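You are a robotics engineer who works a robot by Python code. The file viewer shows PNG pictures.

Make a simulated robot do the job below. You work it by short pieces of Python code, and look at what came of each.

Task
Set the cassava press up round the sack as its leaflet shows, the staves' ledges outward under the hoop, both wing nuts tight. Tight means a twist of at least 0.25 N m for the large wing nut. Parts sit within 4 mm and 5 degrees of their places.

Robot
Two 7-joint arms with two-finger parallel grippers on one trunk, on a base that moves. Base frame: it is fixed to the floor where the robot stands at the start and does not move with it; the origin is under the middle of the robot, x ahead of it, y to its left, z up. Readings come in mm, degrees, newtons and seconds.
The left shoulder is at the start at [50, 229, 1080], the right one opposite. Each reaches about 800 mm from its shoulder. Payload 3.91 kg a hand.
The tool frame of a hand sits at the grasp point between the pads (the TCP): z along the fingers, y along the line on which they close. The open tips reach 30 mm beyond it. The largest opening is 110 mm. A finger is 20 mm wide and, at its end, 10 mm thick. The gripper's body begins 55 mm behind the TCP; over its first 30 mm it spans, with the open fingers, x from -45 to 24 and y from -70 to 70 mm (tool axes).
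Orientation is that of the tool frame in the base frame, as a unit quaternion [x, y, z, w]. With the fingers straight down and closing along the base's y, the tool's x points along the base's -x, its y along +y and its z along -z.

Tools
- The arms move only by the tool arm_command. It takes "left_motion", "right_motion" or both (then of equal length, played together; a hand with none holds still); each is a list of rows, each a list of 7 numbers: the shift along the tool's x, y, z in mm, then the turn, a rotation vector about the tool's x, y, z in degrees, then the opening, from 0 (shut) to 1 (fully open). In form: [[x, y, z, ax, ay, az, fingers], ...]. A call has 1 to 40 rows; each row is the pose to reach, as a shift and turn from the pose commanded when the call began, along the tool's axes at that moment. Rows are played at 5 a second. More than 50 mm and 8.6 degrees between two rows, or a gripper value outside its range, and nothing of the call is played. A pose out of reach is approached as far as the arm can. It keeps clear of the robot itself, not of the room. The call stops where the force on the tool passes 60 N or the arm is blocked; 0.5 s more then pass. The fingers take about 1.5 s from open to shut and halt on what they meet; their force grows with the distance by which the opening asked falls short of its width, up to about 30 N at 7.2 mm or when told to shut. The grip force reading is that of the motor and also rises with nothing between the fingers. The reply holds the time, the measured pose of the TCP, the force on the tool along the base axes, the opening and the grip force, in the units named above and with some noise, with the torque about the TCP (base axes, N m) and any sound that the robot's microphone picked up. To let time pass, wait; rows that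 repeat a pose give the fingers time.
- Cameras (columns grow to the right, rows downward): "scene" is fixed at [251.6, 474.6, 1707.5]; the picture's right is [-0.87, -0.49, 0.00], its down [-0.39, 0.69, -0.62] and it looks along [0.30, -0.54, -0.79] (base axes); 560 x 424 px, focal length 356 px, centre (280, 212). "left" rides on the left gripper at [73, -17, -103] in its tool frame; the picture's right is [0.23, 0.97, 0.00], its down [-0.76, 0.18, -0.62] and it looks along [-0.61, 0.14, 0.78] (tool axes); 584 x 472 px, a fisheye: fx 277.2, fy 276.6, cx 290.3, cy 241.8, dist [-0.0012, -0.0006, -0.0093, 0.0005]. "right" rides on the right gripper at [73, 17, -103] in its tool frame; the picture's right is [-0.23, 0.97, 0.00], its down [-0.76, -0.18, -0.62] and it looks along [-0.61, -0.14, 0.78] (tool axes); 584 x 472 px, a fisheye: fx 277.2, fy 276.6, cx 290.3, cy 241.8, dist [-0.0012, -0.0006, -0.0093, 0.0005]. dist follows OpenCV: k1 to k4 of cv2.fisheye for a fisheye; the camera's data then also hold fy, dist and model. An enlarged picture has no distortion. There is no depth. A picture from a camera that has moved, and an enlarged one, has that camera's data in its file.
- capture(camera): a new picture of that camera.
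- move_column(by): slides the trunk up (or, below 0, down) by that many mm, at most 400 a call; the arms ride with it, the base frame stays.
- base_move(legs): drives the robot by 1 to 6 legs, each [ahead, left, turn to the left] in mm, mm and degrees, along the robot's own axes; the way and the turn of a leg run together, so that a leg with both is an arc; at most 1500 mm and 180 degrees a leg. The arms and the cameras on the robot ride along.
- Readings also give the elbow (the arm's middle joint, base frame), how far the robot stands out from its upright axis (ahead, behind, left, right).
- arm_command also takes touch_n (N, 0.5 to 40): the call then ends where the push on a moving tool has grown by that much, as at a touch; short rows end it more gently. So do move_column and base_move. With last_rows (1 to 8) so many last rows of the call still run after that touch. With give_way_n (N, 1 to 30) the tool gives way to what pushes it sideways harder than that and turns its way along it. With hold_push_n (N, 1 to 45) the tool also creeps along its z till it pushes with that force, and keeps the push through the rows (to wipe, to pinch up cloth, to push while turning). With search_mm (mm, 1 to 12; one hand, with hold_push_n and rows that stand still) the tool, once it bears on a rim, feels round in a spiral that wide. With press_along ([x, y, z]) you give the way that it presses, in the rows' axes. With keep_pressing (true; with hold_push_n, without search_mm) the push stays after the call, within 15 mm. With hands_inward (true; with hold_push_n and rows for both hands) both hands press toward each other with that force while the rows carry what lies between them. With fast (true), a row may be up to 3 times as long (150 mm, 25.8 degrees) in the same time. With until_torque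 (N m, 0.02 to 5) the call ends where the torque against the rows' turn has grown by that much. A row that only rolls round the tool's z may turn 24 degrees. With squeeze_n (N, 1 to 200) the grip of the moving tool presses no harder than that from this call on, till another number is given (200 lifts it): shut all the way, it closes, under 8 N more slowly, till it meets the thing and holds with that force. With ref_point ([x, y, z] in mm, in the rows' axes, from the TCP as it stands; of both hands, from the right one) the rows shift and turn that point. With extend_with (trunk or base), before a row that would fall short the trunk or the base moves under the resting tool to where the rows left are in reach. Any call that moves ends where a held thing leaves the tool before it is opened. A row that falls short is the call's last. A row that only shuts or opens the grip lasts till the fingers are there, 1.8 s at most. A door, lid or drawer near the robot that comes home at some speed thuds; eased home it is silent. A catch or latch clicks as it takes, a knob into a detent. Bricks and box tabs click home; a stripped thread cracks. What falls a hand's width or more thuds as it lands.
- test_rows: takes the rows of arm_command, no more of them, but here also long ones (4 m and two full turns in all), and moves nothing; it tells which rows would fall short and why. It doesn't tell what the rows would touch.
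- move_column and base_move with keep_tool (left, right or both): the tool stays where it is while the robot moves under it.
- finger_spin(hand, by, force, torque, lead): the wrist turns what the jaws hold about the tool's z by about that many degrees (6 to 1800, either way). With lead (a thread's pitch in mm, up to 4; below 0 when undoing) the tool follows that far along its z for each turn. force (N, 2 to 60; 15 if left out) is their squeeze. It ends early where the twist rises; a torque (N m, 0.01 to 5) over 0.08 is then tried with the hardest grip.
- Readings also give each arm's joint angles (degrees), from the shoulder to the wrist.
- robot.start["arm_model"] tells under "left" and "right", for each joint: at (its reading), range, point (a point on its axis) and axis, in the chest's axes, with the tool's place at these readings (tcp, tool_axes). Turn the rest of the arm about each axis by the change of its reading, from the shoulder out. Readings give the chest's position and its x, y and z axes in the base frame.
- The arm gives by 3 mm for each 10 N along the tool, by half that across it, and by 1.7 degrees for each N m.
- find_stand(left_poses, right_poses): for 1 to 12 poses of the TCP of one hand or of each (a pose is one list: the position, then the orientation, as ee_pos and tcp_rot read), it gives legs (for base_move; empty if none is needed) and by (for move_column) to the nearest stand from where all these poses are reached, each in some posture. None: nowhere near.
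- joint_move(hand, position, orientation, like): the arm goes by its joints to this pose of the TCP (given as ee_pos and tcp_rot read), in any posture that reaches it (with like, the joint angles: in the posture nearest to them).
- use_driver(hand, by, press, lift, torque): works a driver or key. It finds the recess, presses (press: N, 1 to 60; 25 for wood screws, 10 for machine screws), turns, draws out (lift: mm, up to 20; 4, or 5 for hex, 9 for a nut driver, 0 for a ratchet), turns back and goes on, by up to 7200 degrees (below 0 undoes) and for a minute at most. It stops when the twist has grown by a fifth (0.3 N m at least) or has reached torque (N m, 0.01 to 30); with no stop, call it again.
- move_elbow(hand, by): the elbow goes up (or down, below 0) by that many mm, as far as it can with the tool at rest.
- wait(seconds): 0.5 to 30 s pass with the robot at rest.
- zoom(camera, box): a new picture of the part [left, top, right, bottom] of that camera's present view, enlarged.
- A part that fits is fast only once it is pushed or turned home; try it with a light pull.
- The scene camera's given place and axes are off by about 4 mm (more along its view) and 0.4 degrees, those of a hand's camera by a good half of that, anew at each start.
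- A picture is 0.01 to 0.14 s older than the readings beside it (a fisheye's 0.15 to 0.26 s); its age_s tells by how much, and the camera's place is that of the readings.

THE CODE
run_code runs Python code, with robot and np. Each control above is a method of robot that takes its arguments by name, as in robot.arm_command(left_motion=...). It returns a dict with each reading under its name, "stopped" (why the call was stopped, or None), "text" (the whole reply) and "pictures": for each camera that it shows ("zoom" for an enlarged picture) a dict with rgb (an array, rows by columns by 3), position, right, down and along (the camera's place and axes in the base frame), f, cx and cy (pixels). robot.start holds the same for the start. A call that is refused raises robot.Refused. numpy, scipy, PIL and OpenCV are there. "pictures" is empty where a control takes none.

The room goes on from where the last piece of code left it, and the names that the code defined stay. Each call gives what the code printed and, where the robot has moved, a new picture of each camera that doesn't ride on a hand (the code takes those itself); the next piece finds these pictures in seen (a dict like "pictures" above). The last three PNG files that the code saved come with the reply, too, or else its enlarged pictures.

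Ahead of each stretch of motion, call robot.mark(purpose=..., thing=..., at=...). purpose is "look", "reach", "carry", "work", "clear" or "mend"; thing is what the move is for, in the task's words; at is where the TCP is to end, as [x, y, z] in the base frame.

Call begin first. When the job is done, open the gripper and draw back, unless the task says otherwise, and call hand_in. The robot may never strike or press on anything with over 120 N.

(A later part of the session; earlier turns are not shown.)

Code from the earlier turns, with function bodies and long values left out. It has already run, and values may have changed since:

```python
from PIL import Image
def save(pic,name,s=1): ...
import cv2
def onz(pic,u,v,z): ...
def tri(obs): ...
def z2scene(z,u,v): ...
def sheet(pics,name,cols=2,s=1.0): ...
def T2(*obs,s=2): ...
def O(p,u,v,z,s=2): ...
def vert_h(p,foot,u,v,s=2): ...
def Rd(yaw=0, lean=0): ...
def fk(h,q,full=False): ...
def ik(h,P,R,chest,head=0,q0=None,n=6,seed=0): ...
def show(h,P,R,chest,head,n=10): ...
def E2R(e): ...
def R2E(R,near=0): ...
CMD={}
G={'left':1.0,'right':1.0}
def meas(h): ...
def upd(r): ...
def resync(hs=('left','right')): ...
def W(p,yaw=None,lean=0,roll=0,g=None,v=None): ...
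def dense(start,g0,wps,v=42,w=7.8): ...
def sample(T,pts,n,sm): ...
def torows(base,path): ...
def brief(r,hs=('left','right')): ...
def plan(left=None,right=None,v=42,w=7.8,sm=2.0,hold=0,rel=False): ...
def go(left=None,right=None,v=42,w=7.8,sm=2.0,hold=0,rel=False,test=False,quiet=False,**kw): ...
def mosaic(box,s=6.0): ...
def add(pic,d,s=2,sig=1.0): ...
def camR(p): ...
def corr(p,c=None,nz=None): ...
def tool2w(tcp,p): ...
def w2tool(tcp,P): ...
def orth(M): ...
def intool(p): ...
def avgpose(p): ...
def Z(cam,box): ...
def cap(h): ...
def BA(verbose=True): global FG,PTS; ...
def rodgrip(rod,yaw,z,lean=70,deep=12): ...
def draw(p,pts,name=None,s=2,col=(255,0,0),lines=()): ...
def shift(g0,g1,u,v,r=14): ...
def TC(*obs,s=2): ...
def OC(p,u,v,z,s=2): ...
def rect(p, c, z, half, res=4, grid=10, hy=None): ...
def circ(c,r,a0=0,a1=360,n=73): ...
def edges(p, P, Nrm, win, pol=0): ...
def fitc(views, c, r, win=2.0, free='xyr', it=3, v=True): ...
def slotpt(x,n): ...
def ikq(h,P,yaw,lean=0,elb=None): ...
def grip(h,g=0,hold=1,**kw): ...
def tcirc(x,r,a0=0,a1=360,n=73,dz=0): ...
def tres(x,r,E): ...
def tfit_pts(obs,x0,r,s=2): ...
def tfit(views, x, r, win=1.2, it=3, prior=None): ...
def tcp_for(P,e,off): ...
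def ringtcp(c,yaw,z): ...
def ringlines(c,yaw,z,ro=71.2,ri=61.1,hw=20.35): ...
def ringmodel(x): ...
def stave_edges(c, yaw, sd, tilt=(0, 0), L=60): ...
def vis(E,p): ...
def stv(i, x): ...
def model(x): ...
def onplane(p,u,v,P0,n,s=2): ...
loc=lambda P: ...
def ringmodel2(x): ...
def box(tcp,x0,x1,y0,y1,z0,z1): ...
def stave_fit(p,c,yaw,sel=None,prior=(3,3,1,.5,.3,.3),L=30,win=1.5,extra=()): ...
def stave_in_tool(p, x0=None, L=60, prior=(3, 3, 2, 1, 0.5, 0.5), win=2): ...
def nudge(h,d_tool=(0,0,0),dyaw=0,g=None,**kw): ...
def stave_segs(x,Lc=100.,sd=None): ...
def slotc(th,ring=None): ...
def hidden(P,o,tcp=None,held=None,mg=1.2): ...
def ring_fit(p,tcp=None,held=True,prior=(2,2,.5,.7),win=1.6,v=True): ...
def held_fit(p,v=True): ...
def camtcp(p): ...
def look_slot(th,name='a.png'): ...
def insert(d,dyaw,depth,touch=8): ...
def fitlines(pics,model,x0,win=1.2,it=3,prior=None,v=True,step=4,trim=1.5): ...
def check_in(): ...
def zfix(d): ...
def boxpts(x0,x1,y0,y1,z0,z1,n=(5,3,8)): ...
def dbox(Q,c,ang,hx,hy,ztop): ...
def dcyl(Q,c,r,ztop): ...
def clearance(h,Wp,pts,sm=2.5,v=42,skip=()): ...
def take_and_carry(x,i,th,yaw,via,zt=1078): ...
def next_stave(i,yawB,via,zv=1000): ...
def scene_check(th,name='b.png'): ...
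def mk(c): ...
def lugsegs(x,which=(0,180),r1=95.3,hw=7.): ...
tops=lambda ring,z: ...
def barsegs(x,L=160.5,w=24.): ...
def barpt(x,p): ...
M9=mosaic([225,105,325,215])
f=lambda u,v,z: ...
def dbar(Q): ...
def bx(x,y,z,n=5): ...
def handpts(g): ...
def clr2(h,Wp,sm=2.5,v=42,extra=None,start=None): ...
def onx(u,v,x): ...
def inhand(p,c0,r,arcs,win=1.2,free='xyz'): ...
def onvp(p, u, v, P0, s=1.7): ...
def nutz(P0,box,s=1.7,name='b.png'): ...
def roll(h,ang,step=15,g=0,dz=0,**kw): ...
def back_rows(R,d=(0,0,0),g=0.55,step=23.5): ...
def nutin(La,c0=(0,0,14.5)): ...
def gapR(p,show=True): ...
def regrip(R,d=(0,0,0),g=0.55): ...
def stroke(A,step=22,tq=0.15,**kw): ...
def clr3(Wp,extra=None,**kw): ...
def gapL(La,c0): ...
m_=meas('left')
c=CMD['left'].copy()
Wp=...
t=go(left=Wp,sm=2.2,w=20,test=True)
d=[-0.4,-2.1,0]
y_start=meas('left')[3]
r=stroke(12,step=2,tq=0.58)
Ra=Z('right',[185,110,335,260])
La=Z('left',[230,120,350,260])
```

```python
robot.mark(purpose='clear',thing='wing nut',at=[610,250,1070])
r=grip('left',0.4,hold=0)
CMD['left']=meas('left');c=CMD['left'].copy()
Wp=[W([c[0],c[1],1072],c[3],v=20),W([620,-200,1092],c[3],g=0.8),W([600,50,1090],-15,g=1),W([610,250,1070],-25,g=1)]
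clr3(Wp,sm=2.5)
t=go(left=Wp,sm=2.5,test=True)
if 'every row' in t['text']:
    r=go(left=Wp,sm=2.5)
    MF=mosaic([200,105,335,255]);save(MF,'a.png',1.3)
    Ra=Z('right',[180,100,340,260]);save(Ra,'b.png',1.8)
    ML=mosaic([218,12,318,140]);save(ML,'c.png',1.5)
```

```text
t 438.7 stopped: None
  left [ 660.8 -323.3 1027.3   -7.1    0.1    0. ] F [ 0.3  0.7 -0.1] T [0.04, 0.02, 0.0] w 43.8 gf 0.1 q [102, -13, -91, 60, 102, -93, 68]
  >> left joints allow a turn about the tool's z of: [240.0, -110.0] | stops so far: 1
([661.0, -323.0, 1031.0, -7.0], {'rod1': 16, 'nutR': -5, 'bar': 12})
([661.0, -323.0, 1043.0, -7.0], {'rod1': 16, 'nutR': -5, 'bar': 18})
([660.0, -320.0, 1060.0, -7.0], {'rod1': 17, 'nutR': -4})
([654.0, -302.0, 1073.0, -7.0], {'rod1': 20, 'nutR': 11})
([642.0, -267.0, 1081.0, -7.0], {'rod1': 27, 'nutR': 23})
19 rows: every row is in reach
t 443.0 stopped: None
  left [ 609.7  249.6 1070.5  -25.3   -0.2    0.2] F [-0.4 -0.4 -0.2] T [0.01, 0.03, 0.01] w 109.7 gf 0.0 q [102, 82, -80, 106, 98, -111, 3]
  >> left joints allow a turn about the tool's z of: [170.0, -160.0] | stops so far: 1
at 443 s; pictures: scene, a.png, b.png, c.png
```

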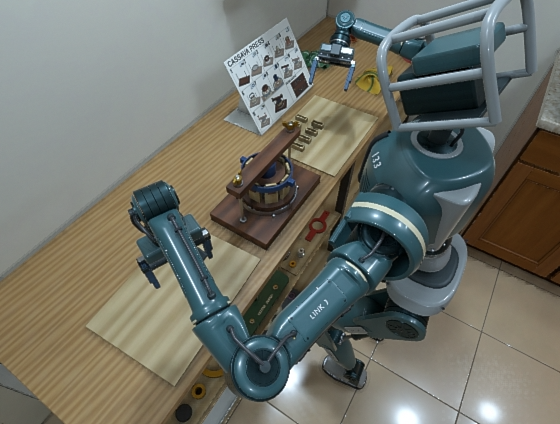

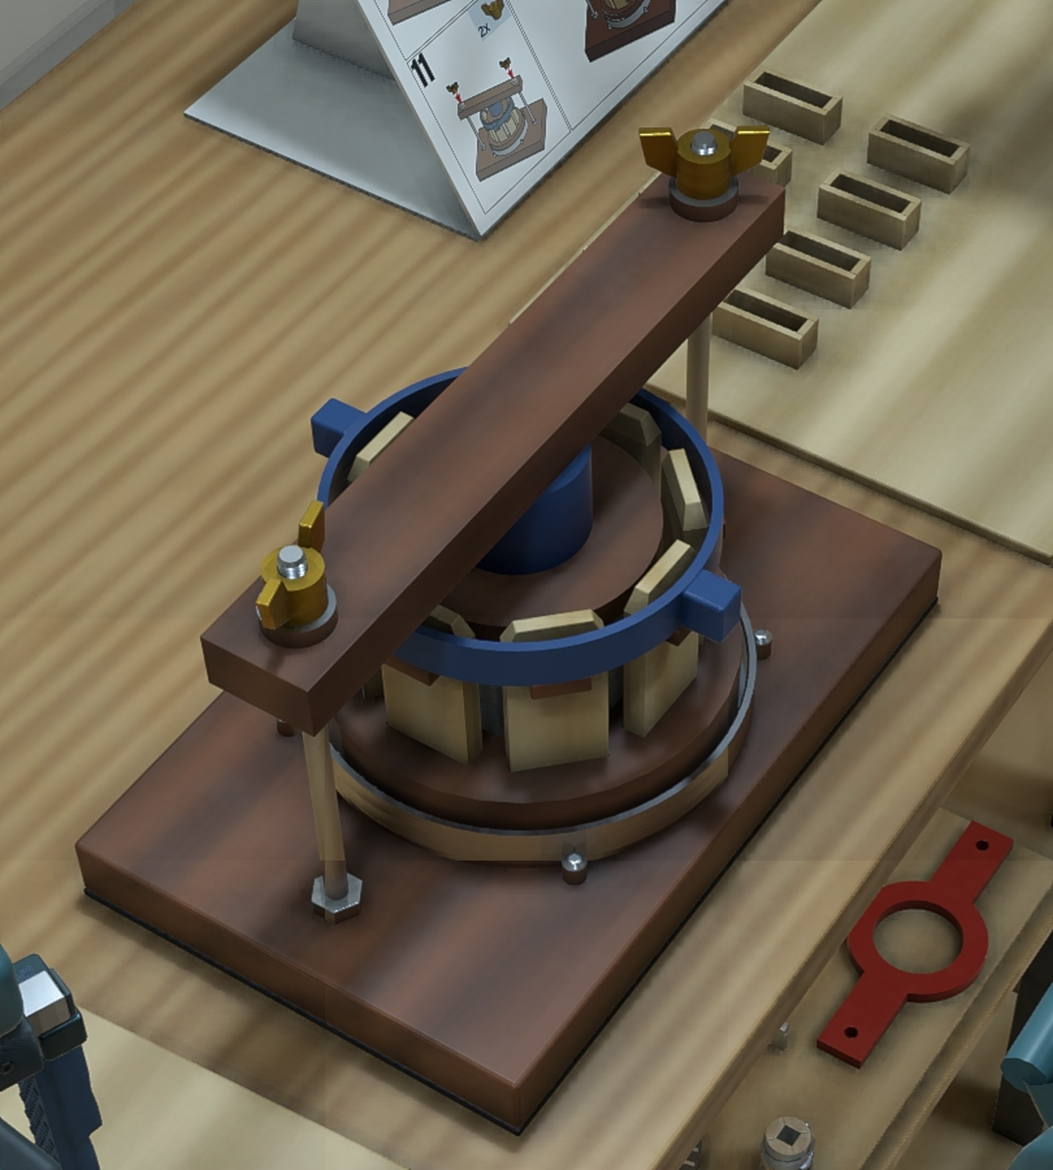

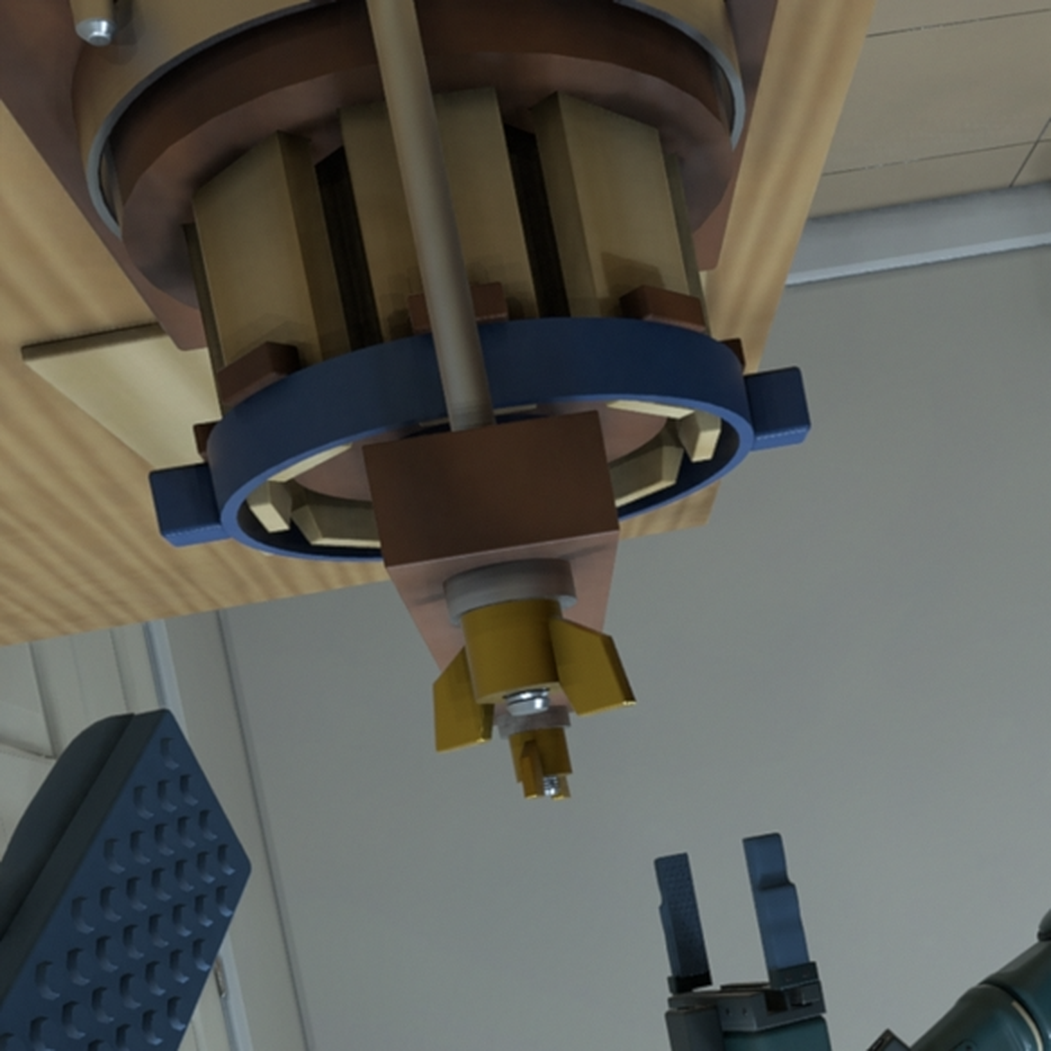

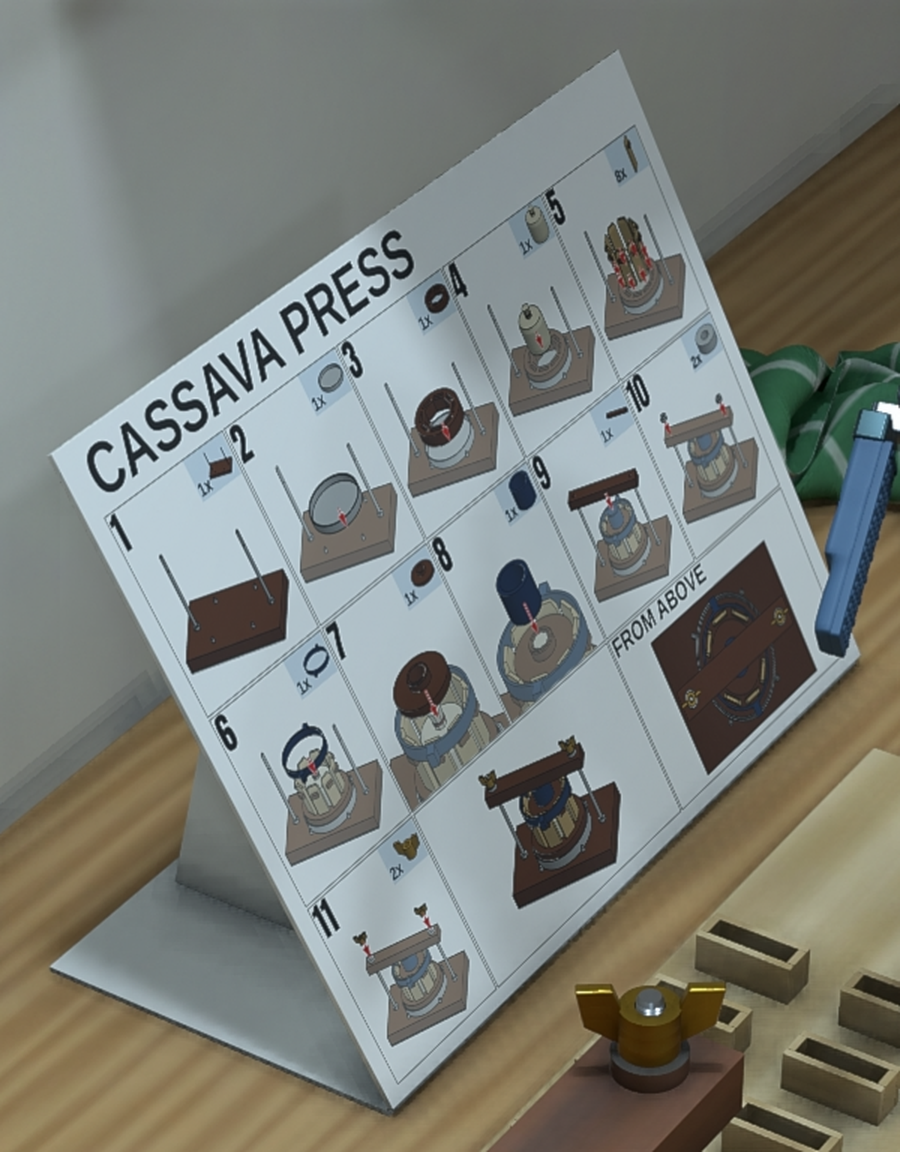

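```python
s_=1.3
Lz=Z('left',[20,150,200,330]);save(Lz,'c.png',1.5)
tl=fitc([(MF,0,360)],OC(MF,291,555,1016.6,s_),3.95,0.8,'xy');tr=fitc([(MF,0,360)],OC(MF,704,140,1016.6,s_),3.95,0.8,'xy')
mid=(tl[:2]+tr[:2])/2;print('mid of rods',mid)
for nm,(u,v),z in (('Lfar',(202,639),983.2),('Lnear',(312,685),983.2),('Rnear',(784,187),985.8)):
    P=OC(MF,u,v,z,s_);a=np.radians(-3.57);d=P[:2]-mid;print(nm,np.round([d@[np.cos(a),np.sin(a)],d@[-np.sin(a),np.cos(a)]],1))
for k in ('M9','M8','M7'):
    p=globals()[k];print(k,p['rgb'].shape,p['cx'],p['cy'],p['f'])
# compare with the picture taken before the bar went on
p=M9;M=np.array([[1,0,MF['cx']-p['cx']],[0,1,MF['cy']-p['cy']]],float)
old=cv2.warpAffine(p['rgb'],M,MF['rgb'].shape[1::-1])
g0=cv2.cvtColor(old,cv2.COLOR_RGB2GRAY);g1=cv2.cvtColor(MF['rgb'],cv2.COLOR_RGB2GRAY)
Image.fromarray(np.dstack([g0,g1,g1])).resize((int(g0.shape[1]*1.3),int(g0.shape[0]*1.3))).save('a.png')
now=robot.capture(camera='scene')['pictures']['scene']['rgb'];st=robot.start['pictures']['scene']['rgb']
Image.fromarray(np.hstack([st,now])).resize((1680,636),Image.LANCZOS).save('b.png')
```

```text
circle [677.01, -53.13, 1016.6, 3.95] n 88 med 0.07
circle [659.7, -321.2, 1016.6, 3.95] n 50 med 0.23
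mid of rods [ 668.4 -187.2]
Lfar [ 23.9 160.4]
Lnear [-21.7 156.7]
Rnear [ -23.4 -159.9]
M9 (660, 600, 3) 330.0 642.0 2134.8
M8 (678, 558, 3) 348.0 600.0 2134.8
M7 (420, 420, 3) 270.0 462.0 2134.8
at 443 s; pictures: c.png, a.png, b.png
```

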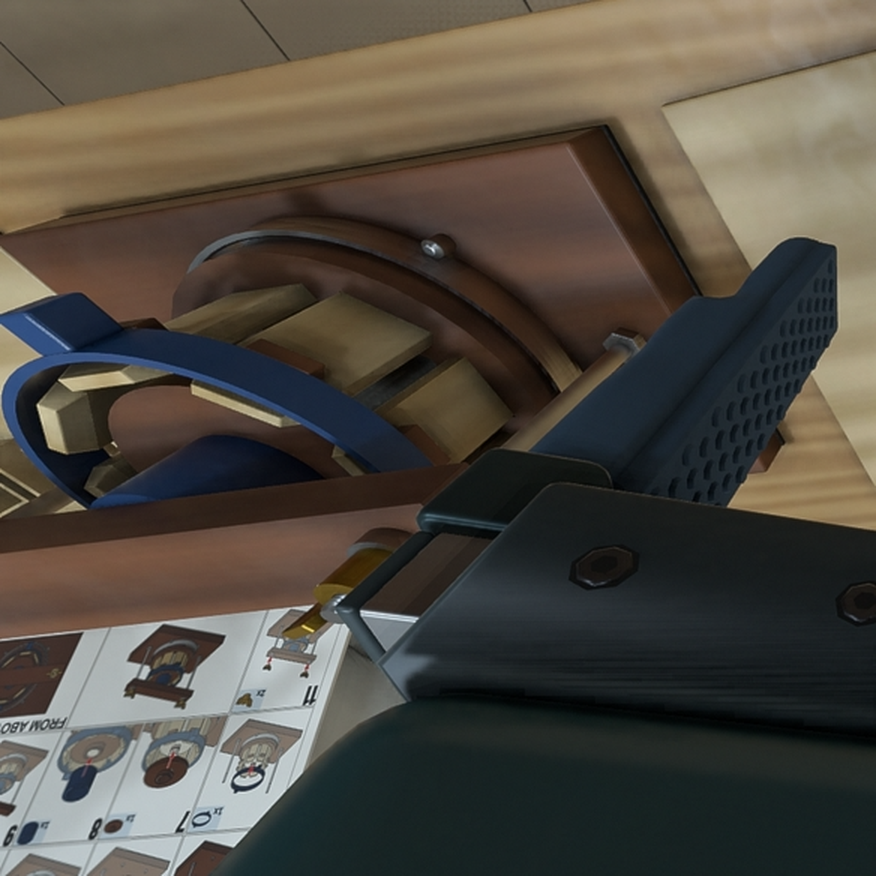

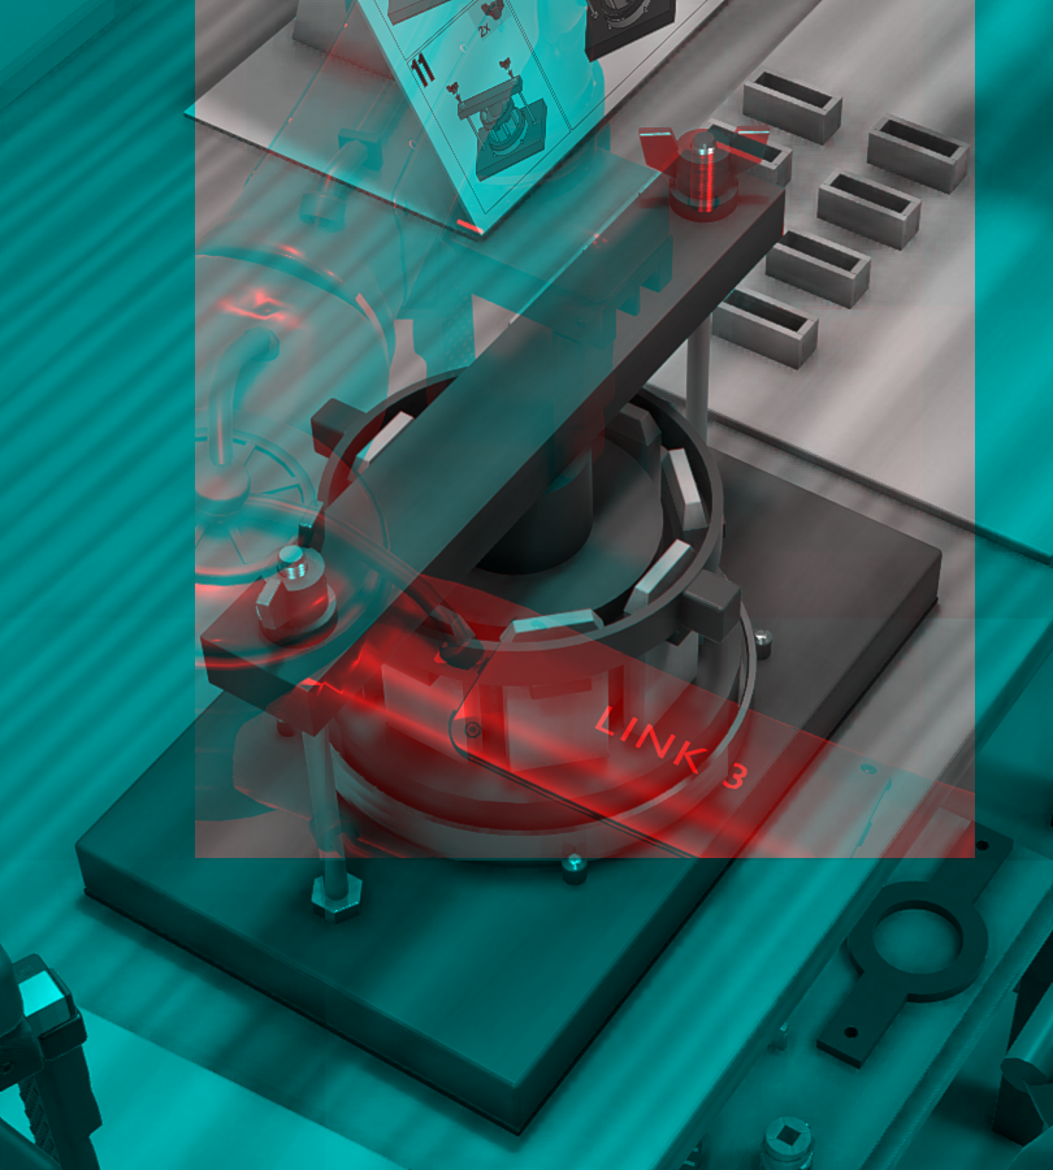

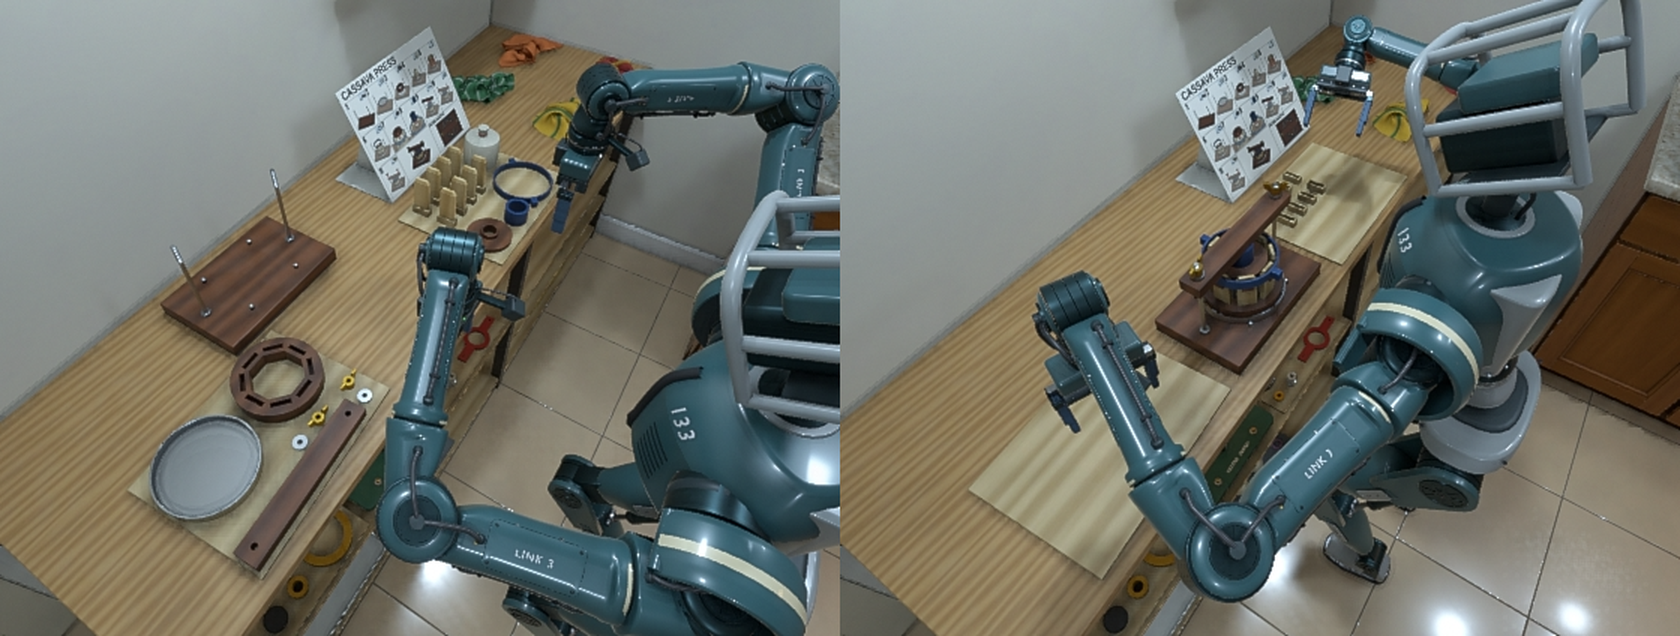

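Request:
hand_in()

```text
Handed in.
```

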